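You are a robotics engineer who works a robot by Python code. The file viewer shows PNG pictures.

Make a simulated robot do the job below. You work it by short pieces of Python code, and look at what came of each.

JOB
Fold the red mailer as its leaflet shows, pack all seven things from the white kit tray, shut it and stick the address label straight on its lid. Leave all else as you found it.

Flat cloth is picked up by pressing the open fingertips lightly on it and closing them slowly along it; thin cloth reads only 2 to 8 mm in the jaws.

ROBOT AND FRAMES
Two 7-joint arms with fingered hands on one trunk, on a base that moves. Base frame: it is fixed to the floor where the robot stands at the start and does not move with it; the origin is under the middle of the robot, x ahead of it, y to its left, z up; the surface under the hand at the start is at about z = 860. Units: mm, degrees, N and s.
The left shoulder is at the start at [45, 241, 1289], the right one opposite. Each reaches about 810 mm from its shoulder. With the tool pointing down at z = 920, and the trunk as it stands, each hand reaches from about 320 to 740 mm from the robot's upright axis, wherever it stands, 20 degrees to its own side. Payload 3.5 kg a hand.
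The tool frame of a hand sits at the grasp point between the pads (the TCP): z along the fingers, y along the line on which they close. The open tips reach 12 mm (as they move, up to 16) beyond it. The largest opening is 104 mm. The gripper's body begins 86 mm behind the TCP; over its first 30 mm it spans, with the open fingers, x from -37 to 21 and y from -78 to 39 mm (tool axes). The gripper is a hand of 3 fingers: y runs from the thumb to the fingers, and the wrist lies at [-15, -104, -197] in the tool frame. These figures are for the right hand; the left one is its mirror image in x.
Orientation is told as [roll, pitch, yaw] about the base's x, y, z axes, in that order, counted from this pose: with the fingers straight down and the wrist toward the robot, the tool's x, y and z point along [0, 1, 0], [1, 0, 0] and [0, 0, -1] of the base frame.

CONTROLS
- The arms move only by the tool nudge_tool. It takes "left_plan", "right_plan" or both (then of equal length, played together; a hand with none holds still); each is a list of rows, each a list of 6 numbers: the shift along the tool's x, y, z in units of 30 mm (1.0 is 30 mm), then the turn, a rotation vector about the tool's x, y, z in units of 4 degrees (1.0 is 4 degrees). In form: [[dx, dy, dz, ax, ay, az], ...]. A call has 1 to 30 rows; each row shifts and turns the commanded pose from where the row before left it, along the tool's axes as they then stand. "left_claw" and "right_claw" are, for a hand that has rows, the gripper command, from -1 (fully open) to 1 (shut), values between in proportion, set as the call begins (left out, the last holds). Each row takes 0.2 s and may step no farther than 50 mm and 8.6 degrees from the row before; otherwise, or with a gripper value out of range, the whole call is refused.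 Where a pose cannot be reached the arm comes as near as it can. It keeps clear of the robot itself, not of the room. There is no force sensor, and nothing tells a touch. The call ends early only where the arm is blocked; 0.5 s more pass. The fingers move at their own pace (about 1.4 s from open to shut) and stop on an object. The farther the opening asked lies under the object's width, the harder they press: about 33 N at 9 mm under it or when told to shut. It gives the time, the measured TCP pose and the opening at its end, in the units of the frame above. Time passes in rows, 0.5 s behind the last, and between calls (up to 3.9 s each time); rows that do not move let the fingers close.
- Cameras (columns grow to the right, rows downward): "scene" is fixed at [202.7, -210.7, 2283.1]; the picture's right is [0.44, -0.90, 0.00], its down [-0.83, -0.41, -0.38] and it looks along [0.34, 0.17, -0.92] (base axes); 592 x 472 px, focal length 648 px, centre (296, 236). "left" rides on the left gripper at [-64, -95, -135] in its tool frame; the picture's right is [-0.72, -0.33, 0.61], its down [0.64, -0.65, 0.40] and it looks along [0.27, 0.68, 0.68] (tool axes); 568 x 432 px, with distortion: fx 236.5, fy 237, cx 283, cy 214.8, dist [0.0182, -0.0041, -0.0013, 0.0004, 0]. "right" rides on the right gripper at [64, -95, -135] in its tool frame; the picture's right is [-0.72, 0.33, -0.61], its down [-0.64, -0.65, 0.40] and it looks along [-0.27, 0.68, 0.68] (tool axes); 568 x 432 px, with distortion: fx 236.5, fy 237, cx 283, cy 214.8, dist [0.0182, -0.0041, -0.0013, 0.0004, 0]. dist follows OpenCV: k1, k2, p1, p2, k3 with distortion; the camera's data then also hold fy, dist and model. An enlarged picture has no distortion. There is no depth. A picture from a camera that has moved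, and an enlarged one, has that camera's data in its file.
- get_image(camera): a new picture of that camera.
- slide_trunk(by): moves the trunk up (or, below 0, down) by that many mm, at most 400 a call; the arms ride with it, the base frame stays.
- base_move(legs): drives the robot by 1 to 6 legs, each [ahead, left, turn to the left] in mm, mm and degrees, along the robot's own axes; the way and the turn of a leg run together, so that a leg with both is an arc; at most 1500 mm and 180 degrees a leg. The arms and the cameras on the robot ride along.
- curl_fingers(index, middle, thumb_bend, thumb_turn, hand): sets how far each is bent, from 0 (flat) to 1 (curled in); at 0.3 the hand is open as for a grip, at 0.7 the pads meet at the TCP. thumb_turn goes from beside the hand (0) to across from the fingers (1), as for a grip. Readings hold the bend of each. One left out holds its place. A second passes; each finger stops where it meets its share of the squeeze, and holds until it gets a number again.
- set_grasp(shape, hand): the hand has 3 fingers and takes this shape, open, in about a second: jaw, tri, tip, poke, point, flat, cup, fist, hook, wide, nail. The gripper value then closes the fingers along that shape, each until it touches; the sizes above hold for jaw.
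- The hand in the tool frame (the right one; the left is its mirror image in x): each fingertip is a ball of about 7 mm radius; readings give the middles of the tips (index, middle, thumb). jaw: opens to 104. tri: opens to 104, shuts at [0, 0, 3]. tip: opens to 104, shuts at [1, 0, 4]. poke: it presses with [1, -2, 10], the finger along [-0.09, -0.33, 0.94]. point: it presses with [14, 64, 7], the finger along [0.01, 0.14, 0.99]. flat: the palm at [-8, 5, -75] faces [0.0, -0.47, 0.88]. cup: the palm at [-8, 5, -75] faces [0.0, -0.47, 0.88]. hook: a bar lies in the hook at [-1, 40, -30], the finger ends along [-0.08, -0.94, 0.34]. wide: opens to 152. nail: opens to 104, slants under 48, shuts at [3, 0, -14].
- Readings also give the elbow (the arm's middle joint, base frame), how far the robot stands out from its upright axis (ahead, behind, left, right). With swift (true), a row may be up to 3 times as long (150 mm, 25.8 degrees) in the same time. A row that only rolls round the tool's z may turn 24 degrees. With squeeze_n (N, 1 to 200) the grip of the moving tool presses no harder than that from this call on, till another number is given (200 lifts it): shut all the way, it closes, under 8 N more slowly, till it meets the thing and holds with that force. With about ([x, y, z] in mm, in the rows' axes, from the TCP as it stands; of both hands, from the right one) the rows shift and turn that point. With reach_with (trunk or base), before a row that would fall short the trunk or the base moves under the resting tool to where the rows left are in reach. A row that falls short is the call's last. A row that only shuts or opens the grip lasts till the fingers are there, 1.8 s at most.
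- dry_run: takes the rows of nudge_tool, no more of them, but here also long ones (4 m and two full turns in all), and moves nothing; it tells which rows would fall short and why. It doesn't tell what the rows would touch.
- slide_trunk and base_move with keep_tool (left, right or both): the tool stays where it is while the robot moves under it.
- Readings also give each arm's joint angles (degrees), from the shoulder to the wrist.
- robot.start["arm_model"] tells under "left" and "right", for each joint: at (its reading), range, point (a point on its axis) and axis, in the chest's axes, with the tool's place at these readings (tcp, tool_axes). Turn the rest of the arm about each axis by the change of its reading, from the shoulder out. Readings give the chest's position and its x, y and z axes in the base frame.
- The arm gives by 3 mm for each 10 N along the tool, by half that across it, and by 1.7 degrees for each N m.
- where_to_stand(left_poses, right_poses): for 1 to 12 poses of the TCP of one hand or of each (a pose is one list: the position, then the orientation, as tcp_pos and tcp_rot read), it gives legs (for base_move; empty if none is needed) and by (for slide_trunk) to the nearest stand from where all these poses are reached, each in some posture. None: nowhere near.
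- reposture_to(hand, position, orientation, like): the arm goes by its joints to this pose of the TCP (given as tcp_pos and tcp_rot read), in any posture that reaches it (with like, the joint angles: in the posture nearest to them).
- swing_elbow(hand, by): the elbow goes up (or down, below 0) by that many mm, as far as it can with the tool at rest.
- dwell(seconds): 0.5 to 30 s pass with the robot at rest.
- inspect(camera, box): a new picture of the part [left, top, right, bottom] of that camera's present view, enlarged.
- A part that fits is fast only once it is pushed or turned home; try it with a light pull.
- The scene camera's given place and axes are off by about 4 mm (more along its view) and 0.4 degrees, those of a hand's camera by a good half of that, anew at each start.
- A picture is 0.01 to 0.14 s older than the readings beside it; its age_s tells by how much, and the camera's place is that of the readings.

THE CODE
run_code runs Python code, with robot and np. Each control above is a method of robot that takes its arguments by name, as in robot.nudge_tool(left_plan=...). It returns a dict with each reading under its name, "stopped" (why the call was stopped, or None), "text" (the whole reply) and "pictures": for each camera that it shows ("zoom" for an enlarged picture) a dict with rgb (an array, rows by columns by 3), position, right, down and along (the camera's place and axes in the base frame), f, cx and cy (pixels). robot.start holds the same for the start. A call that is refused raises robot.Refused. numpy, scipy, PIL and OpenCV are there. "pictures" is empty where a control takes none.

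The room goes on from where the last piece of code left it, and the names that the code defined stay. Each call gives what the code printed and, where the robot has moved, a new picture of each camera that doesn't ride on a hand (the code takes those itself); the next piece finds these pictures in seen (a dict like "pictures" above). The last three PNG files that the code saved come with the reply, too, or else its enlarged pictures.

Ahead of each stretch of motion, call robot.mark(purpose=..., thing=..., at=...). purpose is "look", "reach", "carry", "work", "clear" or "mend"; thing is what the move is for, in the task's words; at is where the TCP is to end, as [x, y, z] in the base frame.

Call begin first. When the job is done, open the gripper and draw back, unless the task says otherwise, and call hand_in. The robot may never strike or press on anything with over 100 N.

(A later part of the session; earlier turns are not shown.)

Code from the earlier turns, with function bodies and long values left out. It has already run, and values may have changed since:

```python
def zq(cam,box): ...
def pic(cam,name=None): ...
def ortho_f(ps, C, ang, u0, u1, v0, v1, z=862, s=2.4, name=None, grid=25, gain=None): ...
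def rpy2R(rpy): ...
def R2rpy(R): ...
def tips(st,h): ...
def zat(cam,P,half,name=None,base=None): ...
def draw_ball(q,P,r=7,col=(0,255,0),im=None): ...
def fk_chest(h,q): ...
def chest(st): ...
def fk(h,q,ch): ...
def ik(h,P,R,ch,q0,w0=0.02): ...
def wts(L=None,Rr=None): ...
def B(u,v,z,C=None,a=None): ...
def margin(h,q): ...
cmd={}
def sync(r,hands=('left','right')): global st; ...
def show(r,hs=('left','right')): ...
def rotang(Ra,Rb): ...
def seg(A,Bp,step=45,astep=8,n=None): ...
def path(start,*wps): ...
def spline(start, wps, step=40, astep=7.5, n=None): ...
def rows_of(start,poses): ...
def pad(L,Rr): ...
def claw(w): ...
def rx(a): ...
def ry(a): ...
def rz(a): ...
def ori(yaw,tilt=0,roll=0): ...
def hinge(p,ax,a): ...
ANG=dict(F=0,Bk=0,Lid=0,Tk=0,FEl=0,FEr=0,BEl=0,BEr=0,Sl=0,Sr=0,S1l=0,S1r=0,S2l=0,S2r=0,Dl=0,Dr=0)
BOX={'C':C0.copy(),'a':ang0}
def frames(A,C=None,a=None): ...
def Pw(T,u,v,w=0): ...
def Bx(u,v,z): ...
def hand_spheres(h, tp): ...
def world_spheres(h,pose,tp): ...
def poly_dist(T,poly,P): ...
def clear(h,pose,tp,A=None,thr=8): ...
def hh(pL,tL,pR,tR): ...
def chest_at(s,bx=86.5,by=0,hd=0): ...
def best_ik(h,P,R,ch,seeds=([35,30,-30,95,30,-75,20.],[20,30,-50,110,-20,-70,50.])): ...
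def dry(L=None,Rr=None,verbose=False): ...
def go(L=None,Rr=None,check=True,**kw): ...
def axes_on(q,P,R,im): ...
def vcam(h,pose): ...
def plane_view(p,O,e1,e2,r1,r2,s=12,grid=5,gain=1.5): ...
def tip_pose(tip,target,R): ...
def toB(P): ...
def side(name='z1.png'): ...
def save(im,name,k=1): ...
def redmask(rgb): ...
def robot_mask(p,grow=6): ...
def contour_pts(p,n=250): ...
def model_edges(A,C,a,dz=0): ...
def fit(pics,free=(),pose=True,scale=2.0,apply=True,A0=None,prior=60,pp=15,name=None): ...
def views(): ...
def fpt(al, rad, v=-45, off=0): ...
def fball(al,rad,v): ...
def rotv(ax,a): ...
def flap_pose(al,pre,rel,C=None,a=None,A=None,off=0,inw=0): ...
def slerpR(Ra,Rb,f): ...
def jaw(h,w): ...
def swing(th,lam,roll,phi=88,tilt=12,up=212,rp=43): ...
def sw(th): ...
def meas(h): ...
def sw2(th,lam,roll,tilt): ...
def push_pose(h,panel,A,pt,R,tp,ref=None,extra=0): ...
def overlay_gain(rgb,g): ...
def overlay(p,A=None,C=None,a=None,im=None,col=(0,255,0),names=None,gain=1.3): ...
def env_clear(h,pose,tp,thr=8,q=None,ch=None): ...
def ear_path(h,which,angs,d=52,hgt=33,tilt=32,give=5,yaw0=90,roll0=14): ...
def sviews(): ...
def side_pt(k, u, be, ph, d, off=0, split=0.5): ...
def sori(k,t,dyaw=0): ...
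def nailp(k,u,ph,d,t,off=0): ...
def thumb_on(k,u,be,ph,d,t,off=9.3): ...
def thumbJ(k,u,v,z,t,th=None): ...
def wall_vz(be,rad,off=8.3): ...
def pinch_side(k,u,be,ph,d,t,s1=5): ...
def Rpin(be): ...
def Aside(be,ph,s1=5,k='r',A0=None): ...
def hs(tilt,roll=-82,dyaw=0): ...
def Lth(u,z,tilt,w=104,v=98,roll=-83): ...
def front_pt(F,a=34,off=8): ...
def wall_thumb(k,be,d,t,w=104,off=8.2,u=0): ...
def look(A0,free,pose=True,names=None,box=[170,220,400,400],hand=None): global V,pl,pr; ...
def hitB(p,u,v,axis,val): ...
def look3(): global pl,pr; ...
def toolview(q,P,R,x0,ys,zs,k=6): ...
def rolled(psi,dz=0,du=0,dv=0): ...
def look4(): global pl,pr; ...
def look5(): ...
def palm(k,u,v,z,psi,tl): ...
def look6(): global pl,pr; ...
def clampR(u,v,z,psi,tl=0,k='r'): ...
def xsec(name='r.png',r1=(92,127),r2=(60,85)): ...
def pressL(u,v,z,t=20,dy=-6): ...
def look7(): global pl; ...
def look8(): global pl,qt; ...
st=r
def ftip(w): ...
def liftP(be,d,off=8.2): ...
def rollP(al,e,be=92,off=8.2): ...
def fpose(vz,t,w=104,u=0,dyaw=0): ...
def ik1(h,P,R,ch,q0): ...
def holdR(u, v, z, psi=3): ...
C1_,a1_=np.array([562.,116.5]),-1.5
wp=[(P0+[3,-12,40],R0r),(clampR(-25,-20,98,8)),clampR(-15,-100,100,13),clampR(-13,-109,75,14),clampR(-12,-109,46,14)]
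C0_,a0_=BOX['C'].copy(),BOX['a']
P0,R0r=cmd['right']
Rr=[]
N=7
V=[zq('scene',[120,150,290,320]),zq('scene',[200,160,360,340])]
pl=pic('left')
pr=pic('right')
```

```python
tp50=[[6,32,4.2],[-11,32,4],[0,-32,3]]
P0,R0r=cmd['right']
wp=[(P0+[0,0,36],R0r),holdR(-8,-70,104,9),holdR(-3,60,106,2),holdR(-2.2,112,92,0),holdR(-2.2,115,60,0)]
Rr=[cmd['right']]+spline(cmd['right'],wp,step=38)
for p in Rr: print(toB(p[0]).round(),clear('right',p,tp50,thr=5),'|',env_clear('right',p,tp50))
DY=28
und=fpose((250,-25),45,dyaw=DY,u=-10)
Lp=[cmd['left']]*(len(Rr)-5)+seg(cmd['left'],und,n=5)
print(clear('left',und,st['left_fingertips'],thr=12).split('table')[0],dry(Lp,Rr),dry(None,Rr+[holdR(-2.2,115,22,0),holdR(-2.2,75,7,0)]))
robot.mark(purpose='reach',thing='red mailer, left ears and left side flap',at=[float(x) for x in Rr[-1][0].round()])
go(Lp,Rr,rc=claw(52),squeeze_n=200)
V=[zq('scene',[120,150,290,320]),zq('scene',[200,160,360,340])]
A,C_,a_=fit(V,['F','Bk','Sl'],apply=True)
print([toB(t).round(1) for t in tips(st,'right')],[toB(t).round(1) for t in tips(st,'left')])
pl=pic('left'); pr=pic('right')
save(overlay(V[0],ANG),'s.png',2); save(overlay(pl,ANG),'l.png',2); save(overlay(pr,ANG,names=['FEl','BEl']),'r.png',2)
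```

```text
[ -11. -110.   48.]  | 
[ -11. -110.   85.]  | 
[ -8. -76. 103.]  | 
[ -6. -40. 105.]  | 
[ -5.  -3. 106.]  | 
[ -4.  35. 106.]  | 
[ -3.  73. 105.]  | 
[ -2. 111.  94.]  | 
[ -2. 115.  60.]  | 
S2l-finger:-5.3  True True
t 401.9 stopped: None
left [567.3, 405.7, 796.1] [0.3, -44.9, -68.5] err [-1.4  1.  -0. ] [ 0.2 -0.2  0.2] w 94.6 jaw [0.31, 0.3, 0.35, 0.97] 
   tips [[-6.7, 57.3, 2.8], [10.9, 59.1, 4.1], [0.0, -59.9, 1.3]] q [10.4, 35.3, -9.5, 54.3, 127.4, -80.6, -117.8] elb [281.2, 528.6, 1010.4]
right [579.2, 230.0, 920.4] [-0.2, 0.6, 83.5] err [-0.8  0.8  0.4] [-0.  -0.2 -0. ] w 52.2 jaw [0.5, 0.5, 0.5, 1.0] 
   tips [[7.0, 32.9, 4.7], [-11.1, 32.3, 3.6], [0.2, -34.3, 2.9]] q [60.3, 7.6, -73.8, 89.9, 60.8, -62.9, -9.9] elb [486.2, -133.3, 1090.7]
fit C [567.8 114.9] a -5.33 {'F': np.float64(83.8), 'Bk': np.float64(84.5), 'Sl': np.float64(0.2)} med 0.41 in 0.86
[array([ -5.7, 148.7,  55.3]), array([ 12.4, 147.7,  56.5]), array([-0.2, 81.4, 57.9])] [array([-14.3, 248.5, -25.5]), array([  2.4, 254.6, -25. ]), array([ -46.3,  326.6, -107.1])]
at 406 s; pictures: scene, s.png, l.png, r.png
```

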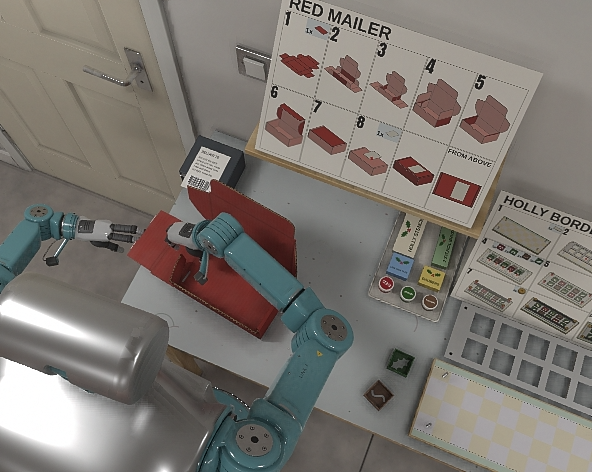

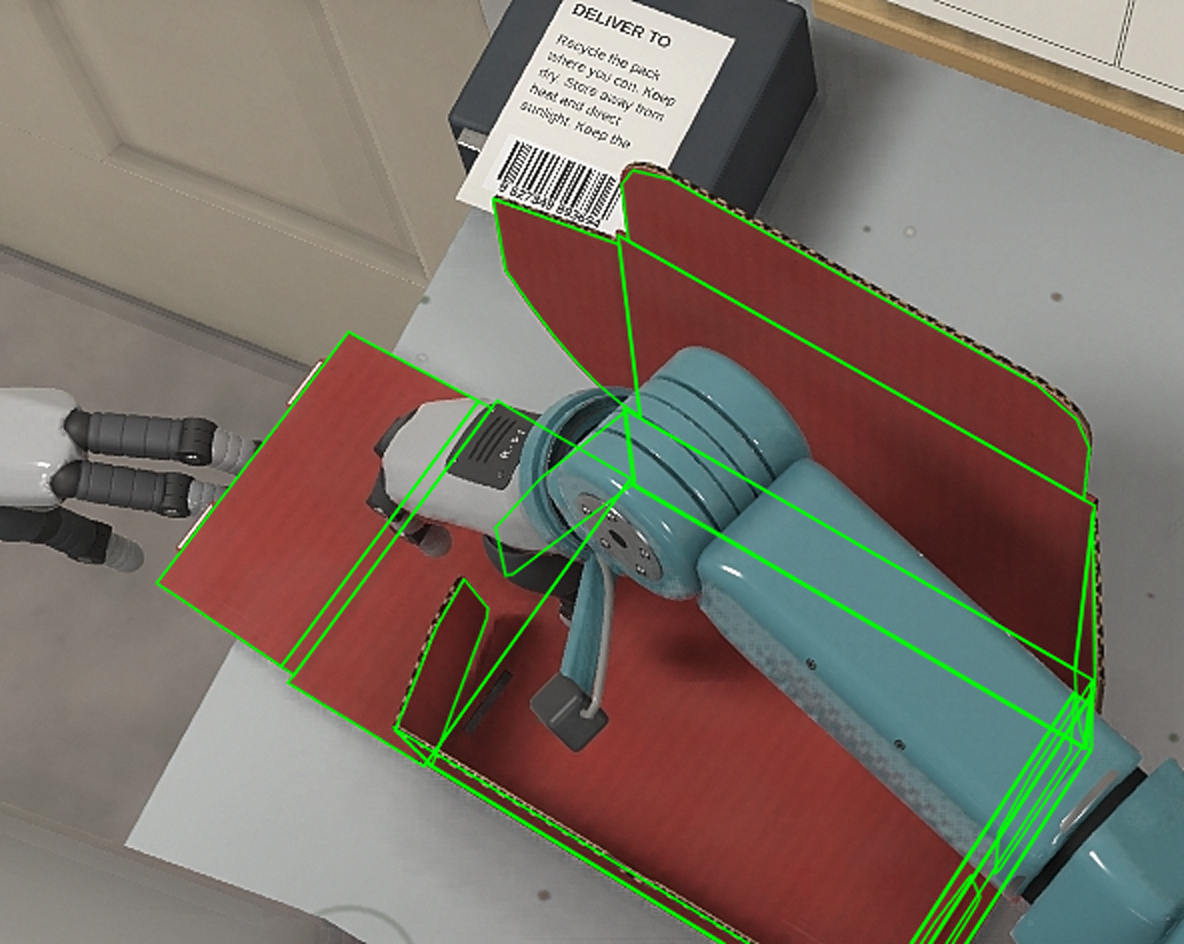

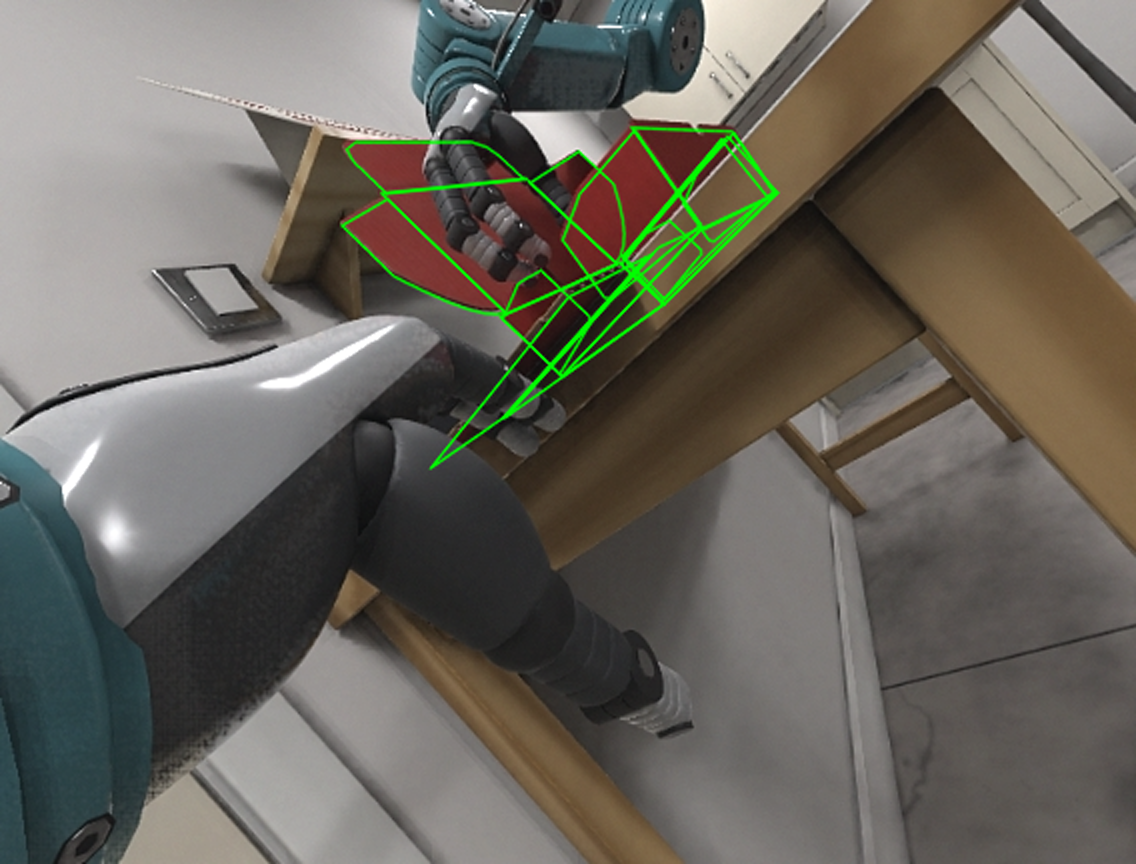

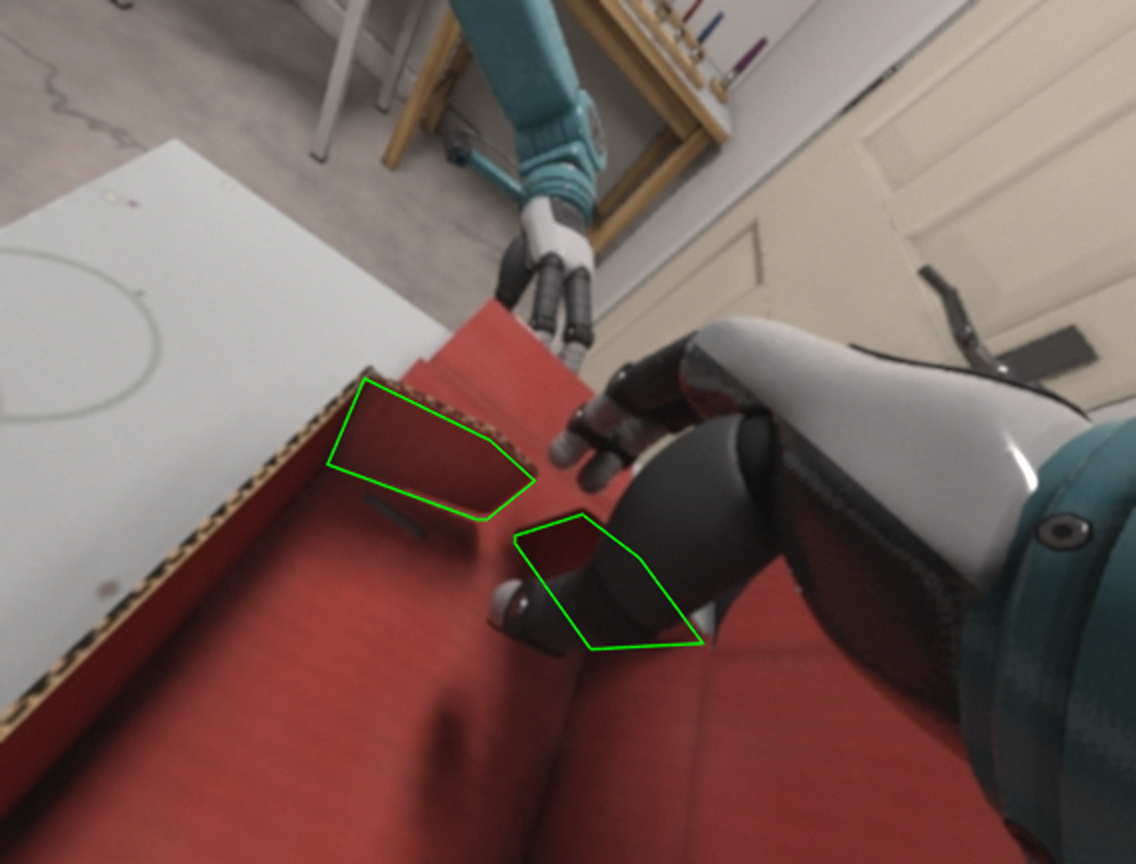

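```python
Rr=spline(cmd['right'],[holdR(-2,113,32,0),holdR(-2,102,20,0),holdR(-2,82,17,0)],step=18)+[holdR(-2,75.5,14.5,0),holdR(-2,74.5,10,0),holdR(-2,74.5,7.5,0)]
robot.mark(purpose='work',thing='red mailer, left ears in',at=[float(x) for x in Rr[-1][0].round()])
go(None,Rr)
V=[zq('scene',[120,150,290,320]),zq('scene',[200,160,360,340])]
A,C_,a_=fit(V,['F','Bk','Sl'],apply=True,A0=dict(ANG,FEl=99,BEl=99))
print([toB(t).round(1) for t in tips(st,'right')])
pr=pic('right')
save(overlay(V[0],ANG),'s.png',2); q=zat('right',Bx(0,105,25),80,base=pr); save(overlay(q,ANG,names=['FEl','BEl'],gain=1.4),'r.png',2)
```

```text
t 409.5 stopped: None
right [570.8, 194.8, 873.8] [-0.1, -0.1, 84.8] err [-1.9  5.6  6.3] [ 0.7 -0.2  0.1] w 52.6 jaw [0.5, 0.49, 0.5, 1.0] 
   tips [[6.5, 32.8, 4.1], [-10.9, 34.0, 4.6], [0.2, -34.3, 2.9]] q [54.8, 14.5, -75.1, 92.3, 60.6, -57.7, -15.7] elb [464.1, -172.4, 1071.7]
fit C [567.6 114.7] a -5.3 {'F': np.float64(83.7), 'Bk': np.float64(84.4), 'Sl': np.float64(0.2)} med 0.33 in 0.89
[array([-10.8, 112.9,   9.7]), array([  6.6, 114.1,   9.3]), array([-4.4, 45.8, 10.8])]
at 415 s; pictures: scene, s.png, r.png
```

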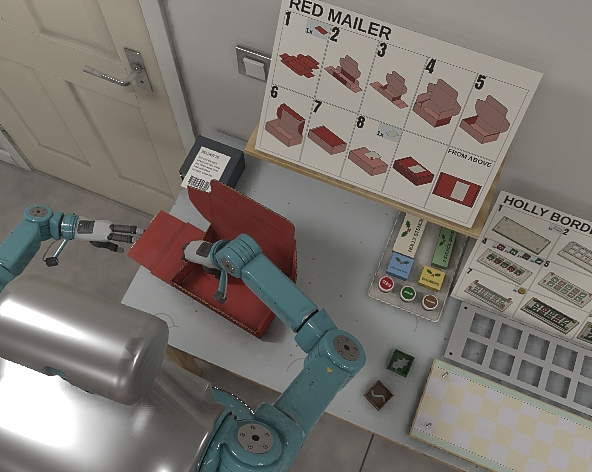

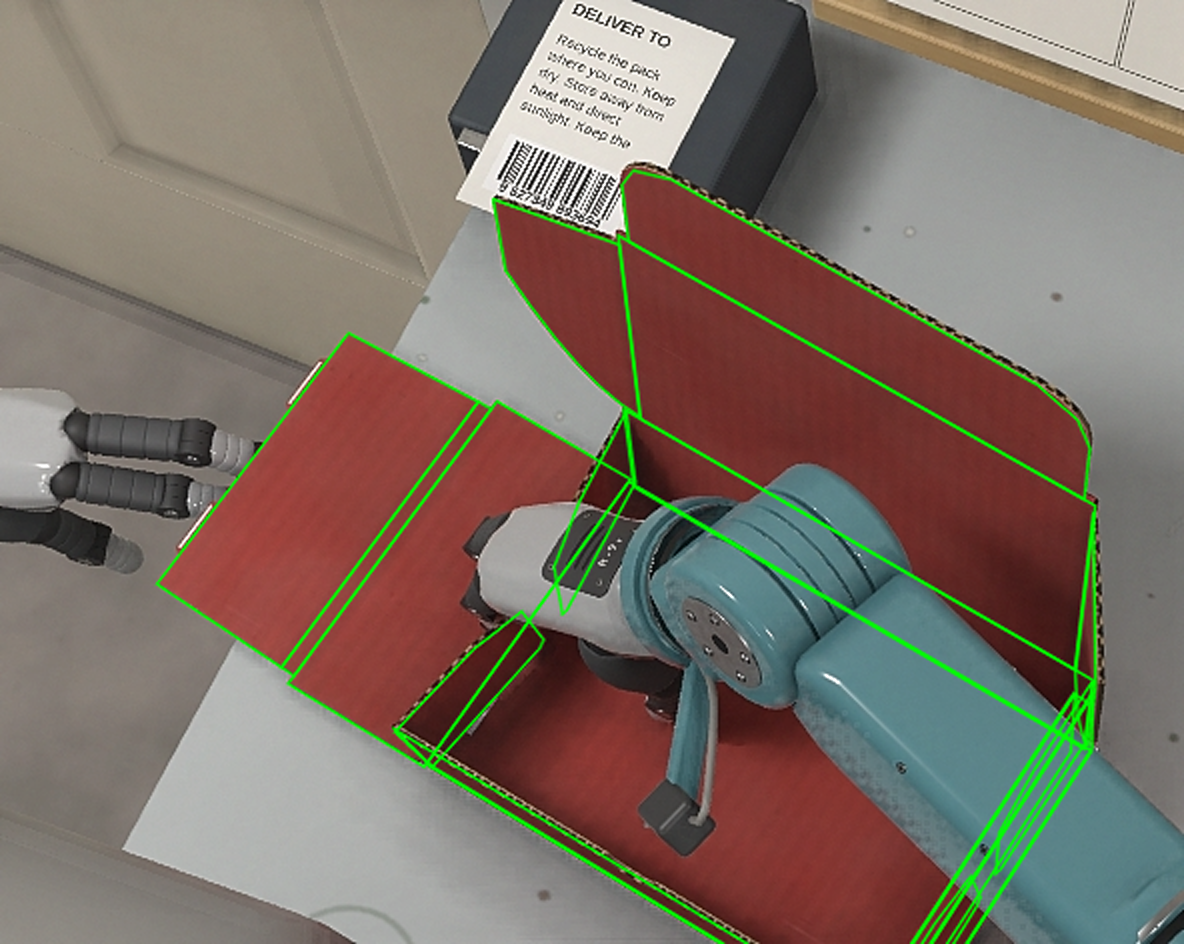

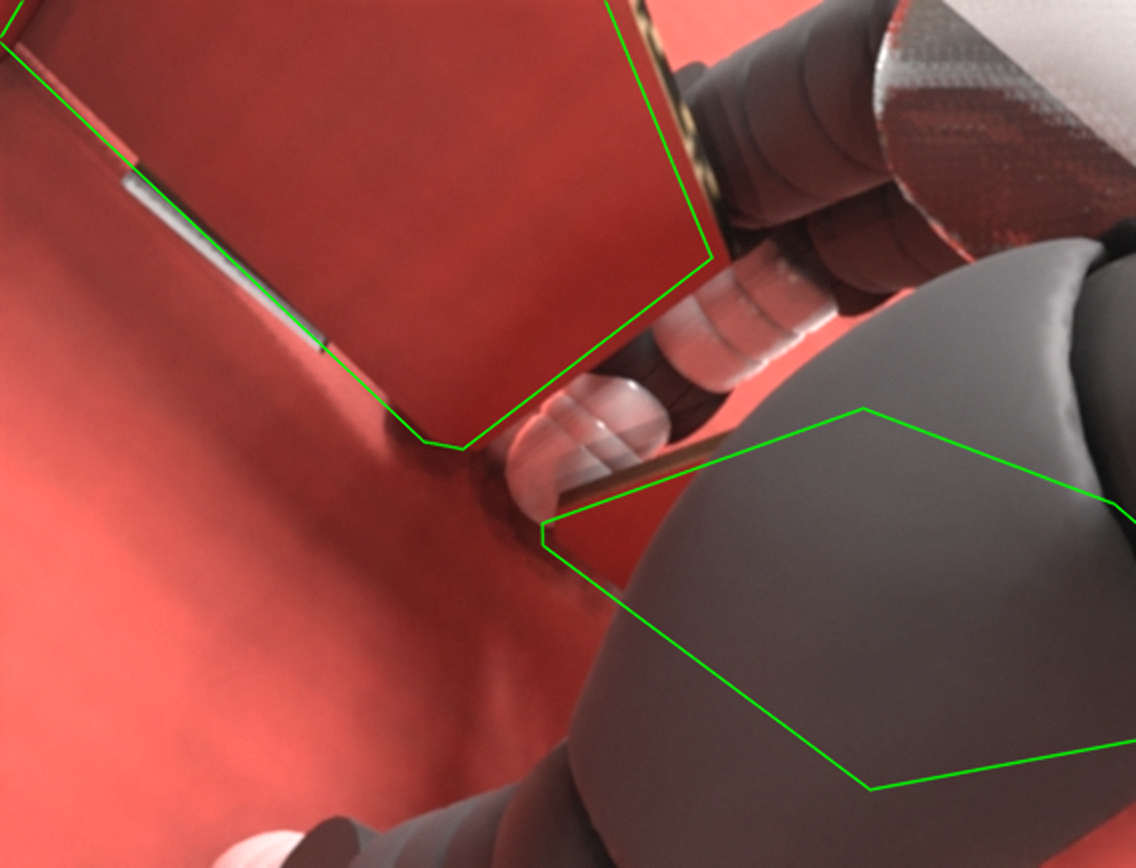

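```python
print(st['robot x, y, heading'],st['chest position'])
Lp=[fpose((246,-21),45,dyaw=27,u=-6),fpose((245,-10),45,dyaw=26,u=-5)]
for be,d,t,dy in ((6,129,45,25),(13,128,45,23),(21,127,45,21),(30,126,45,19),(39,125,44,16),(48,124,43,13)):
    Lp.append(fpose(liftP(be,d),t,dyaw=dy,u=-4))
Rr=[holdR(-0.5,70,7.5,0),holdR(0,66.5,7.5,0)]
robot.mark(purpose='work',thing='red mailer, left side wall up',at=[float(x) for x in Lp[-1][0].round()])
go(Lp,Rr)
V=[zq('scene',[120,150,290,320]),zq('scene',[200,160,360,340])]
A,C_,a_=fit(V,['F','Bk','Sl','S2l'],apply=True,A0=dict(ANG,Sl=50))
print([toB(t).round(1) for t in tips(st,'right')],[toB(t).round(1) for t in tips(st,'left')])
pr=pic('right'); pl=pic('left')
save(overlay(V[0],ANG),'s.png',2); save(overlay(pl,ANG,names=['Sl','S1l','S2l','F']),'l.png',2); save(overlay(pr,ANG,names=['Sl','S1l','S2l','FEl','BEl']),'r.png',2)
```

```text
[180.8, 117.8, 0.3] [211.6, 118.1, 1259.9]
t 419.0 stopped: None
left [573.9, 364.6, 911.1] [0.4, -43.0, -82.5] err [-0.   0.3  0.6] [ 0.  -0.3  0.1] w 95.1 jaw [0.31, 0.3, 0.35, 0.97] 
   tips [[-6.7, 57.3, 2.8], [10.9, 59.1, 4.1], [0.0, -59.9, 1.3]] q [12.4, 43.9, -12.2, 80.1, 126.3, -79.4, -96.8] elb [288.4, 561.1, 1042.8]
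right [573.0, 183.4, 874.6] [0.0, -0.2, 84.9] err [-0.8  2.5  7.1] [ 0.8 -0.1  0.2] w 51.5 jaw [0.5, 0.51, 0.49, 1.0] 
   tips [[6.5, 32.8, 4.1], [-11.0, 30.8, 4.0], [0.2, -34.3, 2.9]] q [54.7, 16.0, -74.7, 93.0, 61.7, -57.8, -16.9] elb [466.3, -178.0, 1071.1]
fit C [568.2 108.6] a -5.47 {'F': np.float64(83.5), 'Bk': np.float64(84.5), 'Sl': np.float64(39.3), 'S2l': np.float64(18.1)} med 0.33 in 0.88
[array([ -9.1, 107.7,  10.6]), array([  8.4, 105.8,  10.7]), array([-2.4, 40.7, 11.6])] [array([-15.5, 211.2,  88.1]), array([  2.2, 213.1,  88.5]), array([-28.4, 297.2,   9.3])]
at 424 s; pictures: scene, s.png, l.png, r.png
```

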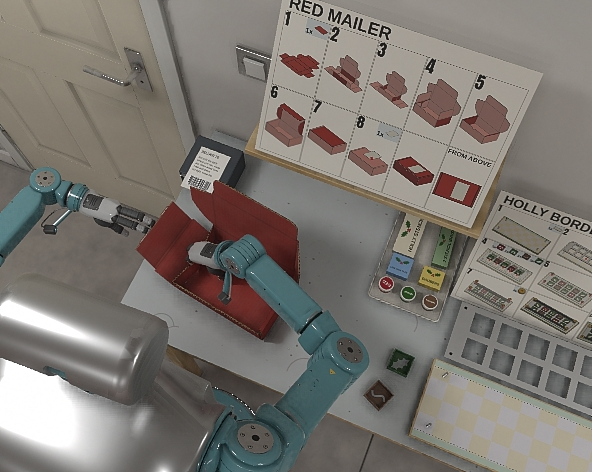

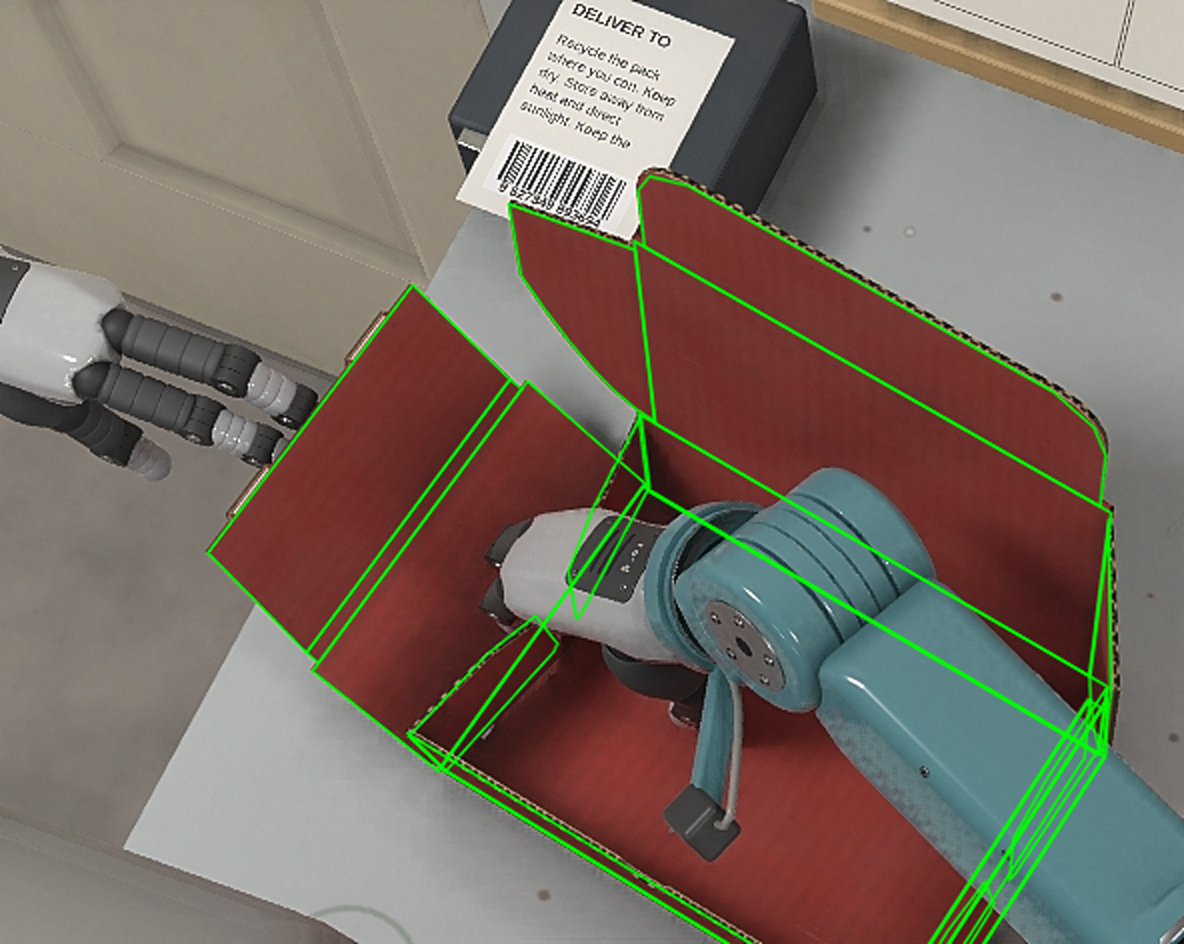

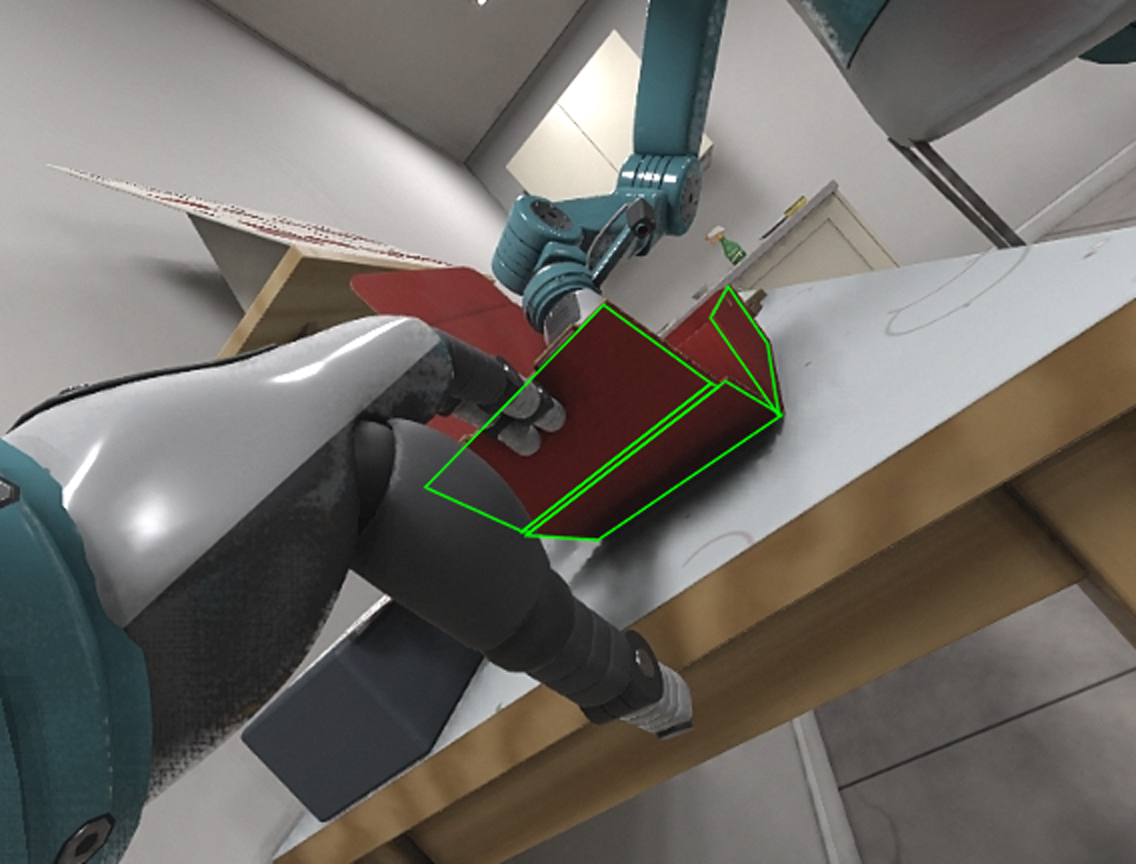

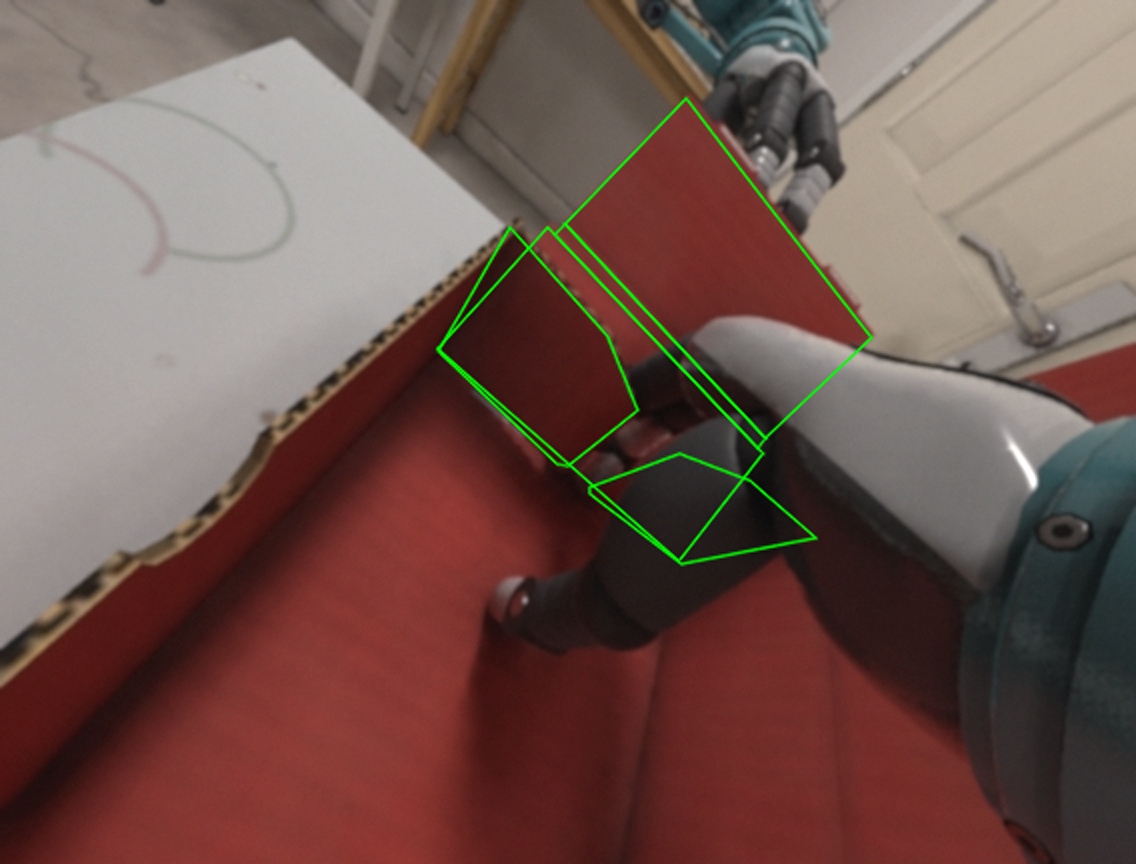

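```python
ANG.update(S1l=9,S2l=9)
v0=toB(cmd['right'][0])[1]
Rr=[holdR(0,v0-d,5,0) for d in (5,16,28,38)]+[holdR(0,v0-40,5,0)]
Lp=[fpose(p,t,dyaw=dy,u=-4) for p,t,dy in (((206,91),43,12),((194,98),42,10),((178,105),41,8),((162,109),40,6),((152,111),39,5))]
robot.mark(purpose='work',thing='red mailer, left side wall up',at=[float(x) for x in Lp[-1][0].round()])
go(Lp,Rr)
def lookL(A0,free,dC=(0,0),names=('Sl','S1l','S2l','F','FEl','BEl'),extra=()):
    global V,pl,pr
    V=[zq('scene',[130,150,300,320]),zq('scene',[200,170,370,350])]; pl=pic('left'); pr=pic('right')
    C=BOX['C'].copy(); best=None
    BOX['C']=C+dC
    fit(V,[],apply=True,A0=A0,scale=3)
    fit(V,free,apply=True,A0=A0)
    for h in ('left','right'): print(h,[toB(t).round(1) for t in tips(st,h)])
    save(overlay(V[0],ANG),'s.png',2); save(overlay(pl,ANG,names=list(names)),'l.png',2); save(overlay(pr,ANG,names=list(names)),'r.png',2)
lookL(dict(ANG,Sl=62,FEl=85,BEl=85),['Sl','S2l'],dC=(0,-10))
```

```text
t 426.3 stopped: None
left [576.6, 310.0, 937.3] [0.1, -38.9, -90.6] err [-0.1  1.4  0.3] [ 0.1 -0.1 -0.1] w 94.7 jaw [0.32, 0.3, 0.35, 0.97] 
   tips [[-6.2, 58.0, 2.4], [10.9, 59.1, 4.1], [0.0, -59.9, 1.3]] q [20.6, 43.0, -20.4, 87.8, 120.7, -77.8, -87.2] elb [319.6, 554.0, 1045.8]
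right [571.9, 145.3, 873.7] [-0.2, -0.1, 84.7] err [0.6 4.4 8.7] [ 0.7 -0.3  0.2] w 48.3 jaw [0.49, 0.51, 0.53, 1.0] 
   tips [[7.2, 34.0, 4.5], [-10.8, 32.7, 3.7], [0.4, -27.9, 1.6]] q [53.6, 22.8, -73.6, 98.2, 63.5, -57.4, -18.8] elb [453.8, -213.0, 1072.8]
fit C [567.   78.4] a -5.14 {} med 0.65 in 0.72
fit C [566.9  78.1] a -5.24 {'Sl': np.float64(55.5), 'S2l': np.float64(6.8)} med 0.46 in 0.83
left [array([-13.9, 184.8, 111.8]), array([  3.3, 184.3, 111.2]), array([-15.2, 277.5,  38.7])]
right [array([ -8.3, 101.4,   9.2]), array([  9.7, 100.1,  10.1]), array([-1.6, 39.5, 12. ])]
at 430 s; pictures: scene, s.png, l.png, r.png
```

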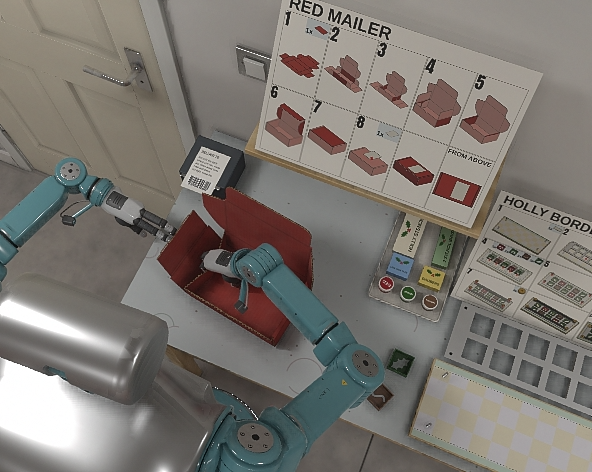

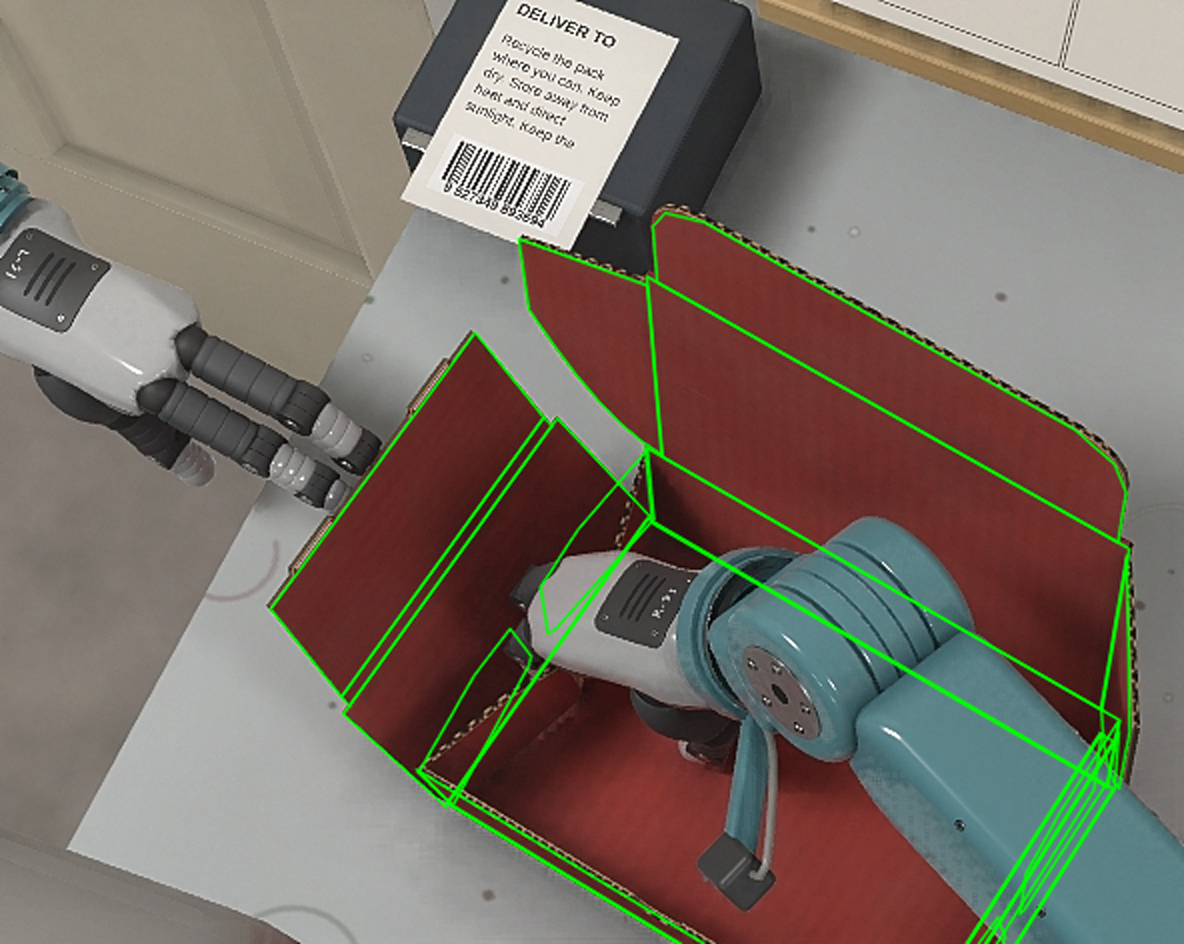

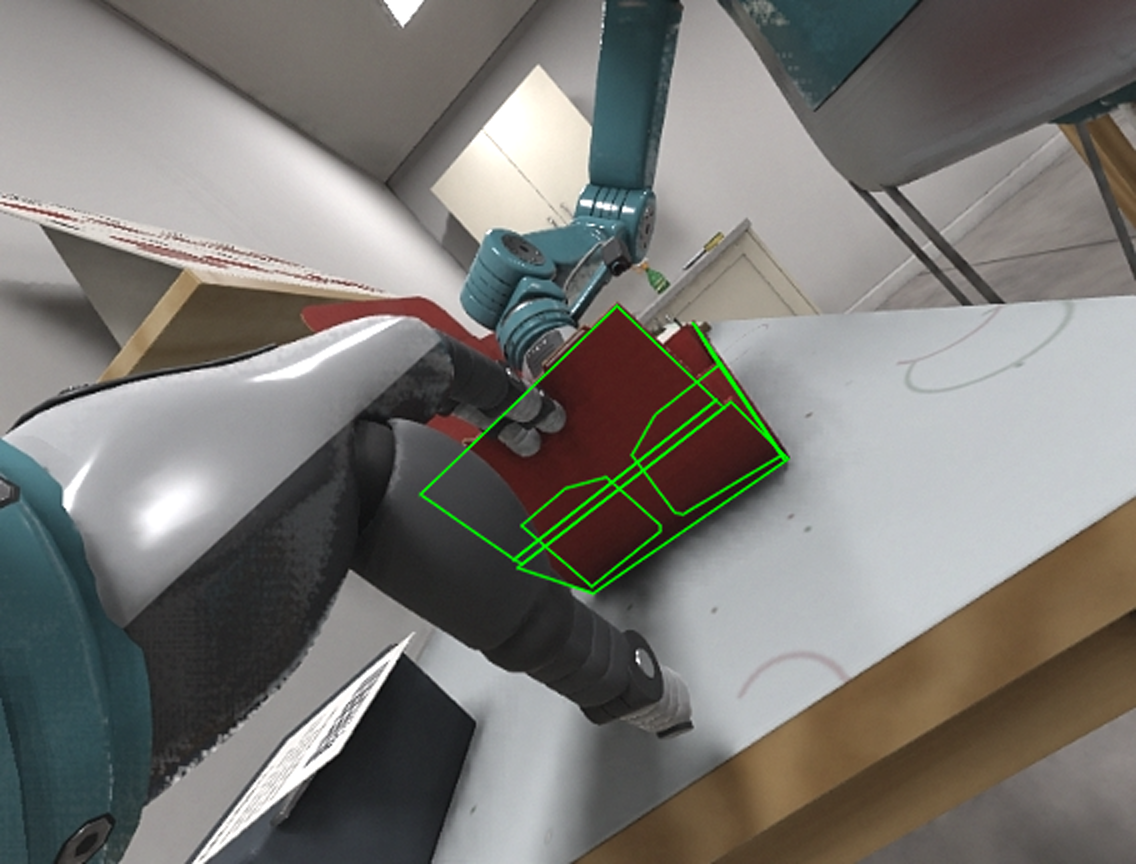

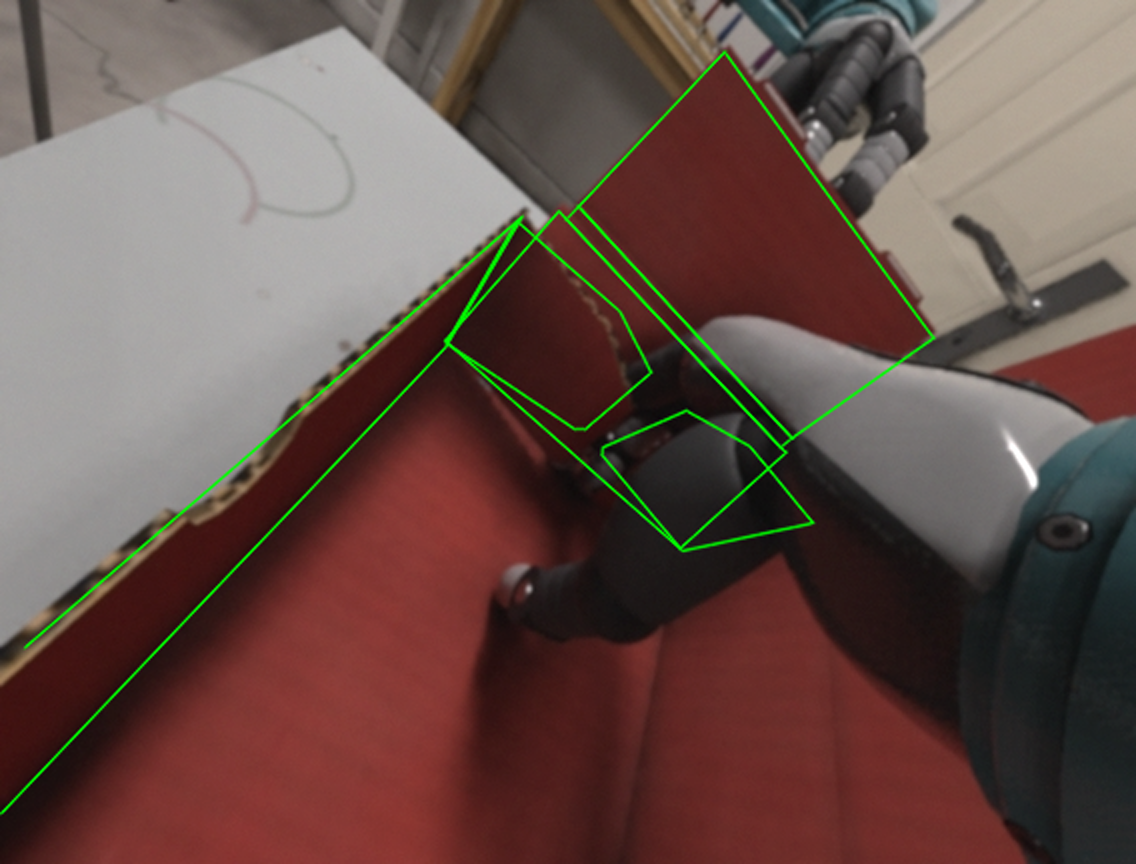

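```python
def thT(w): return np.array([0,-(w/2+8),3.0])
def fiT(w): return np.array([-2.5,w/2+7,4.0])
def Rr_(t): return sori('r',t)
P0,R0r=cmd['right']; th=toB(P0+R0r@thT(52)); print(th)
zt_=3.0
def onT(v,w,t): return tip_pose(thT(w),Bx(-2,v,zt_),Rr_(t))
def onF(v,w,t): return tip_pose(fiT(w),Bx(0.5,v,zt_),Rr_(t))
vT=th[1]; vF=vT+8+15
robot.mark(purpose='work',thing='red mailer, left side wall up',at=[float(x) for x in fpose(rollP(17,52,90),35,u=-3)[0].round()])
# fingers in, thumb stays
Rr=[onT(vT,40,3.5),onT(vT,24,5),onT(vT,8,5),onF(vF,8,-3)]
Lp=[fpose(rollP(16,e,be),t,dyaw=dy,u=-3) for be,e,t,dy in ((57,59,39,4),(61,56,38.5,3),(66,54,38,2),(71,52,37.5,1))]
go(Lp,Rr,rc=claw(10),quiet=True); print([toB(t).round(1) for t in tips(st,'right')])
# thumb out, fingers stay
Rr=[onF(vF,w,t) for w,t in ((24,-4),(40,-4),(56,-3.5),(72,-3),(88,-2.5),(104,-2))]+[onT(vF-119,104,1.2)]
Lp=[fpose(rollP(16.5,52,be),t,u=-3) for be,t in ((73,37),(76,37),(79,36.5),(82,36),(85,36),(87,35.5),(88,35))]
go(Lp,Rr,rc=-1)
lookL(dict(ANG,Sl=86,FEl=86,BEl=86),['Sl','S2l'],dC=(0,0))
```

```text
[-1.48 28.92  2.36]
[array([-10.4,  47.9,  11.8]), array([ 8.7, 49.6, 11.9]), array([-2. , 48. , 17.2])]
t 435.0 stopped: None
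left [576.9, 242.8, 952.3] [0.1, -35.0, -95.3] err [ 0.5  0.9 -0.2] [-0.  -0.1 -0. ] w 96.7 jaw [0.32, 0.3, 0.35, 0.97] 
   tips [[-5.5, 54.5, 3.5], [11.3, 59.5, 4.5], [0.0, -59.9, 1.3]] q [27.2, 38.0, -27.5, 93.9, 112.4, -74.6, -77.3] elb [348.0, 534.2, 1043.4]
right [564.4, 73.1, 872.6] [-0.2, -1.6, 85.0] err [0.1 1.9 5.3] [ 0.4 -0.2  0.2] w 98.0 jaw [0.32, 0.29, 0.33, 0.97] 
   tips [[5.8, 55.1, 3.8], [-9.7, 61.6, 3.2], [0.2, -61.1, 0.4]] q [51.1, 36.2, -72.1, 105.6, 70.0, -53.6, -26.2] elb [426.2, -278.1, 1083.5]
fit C [565.2  41.6] a -7.8 {} med 0.95 in 0.6
fit C [565.2  41.6] a -7.81 {'Sl': np.float64(72.8), 'S2l': np.float64(3.1)} med 0.65 in 0.7
left [array([-19.2, 154.1, 120.7]), array([ -2.2, 150.2, 122.8]), array([-17.9, 249.2,  56.9])]
right [array([-13.6,  86. ,  10.3]), array([ 1.6, 93.2, 11.2]), array([ -2.3, -29.9,  10.5])]
at 438 s; pictures: scene, s.png, l.png, r.png
```

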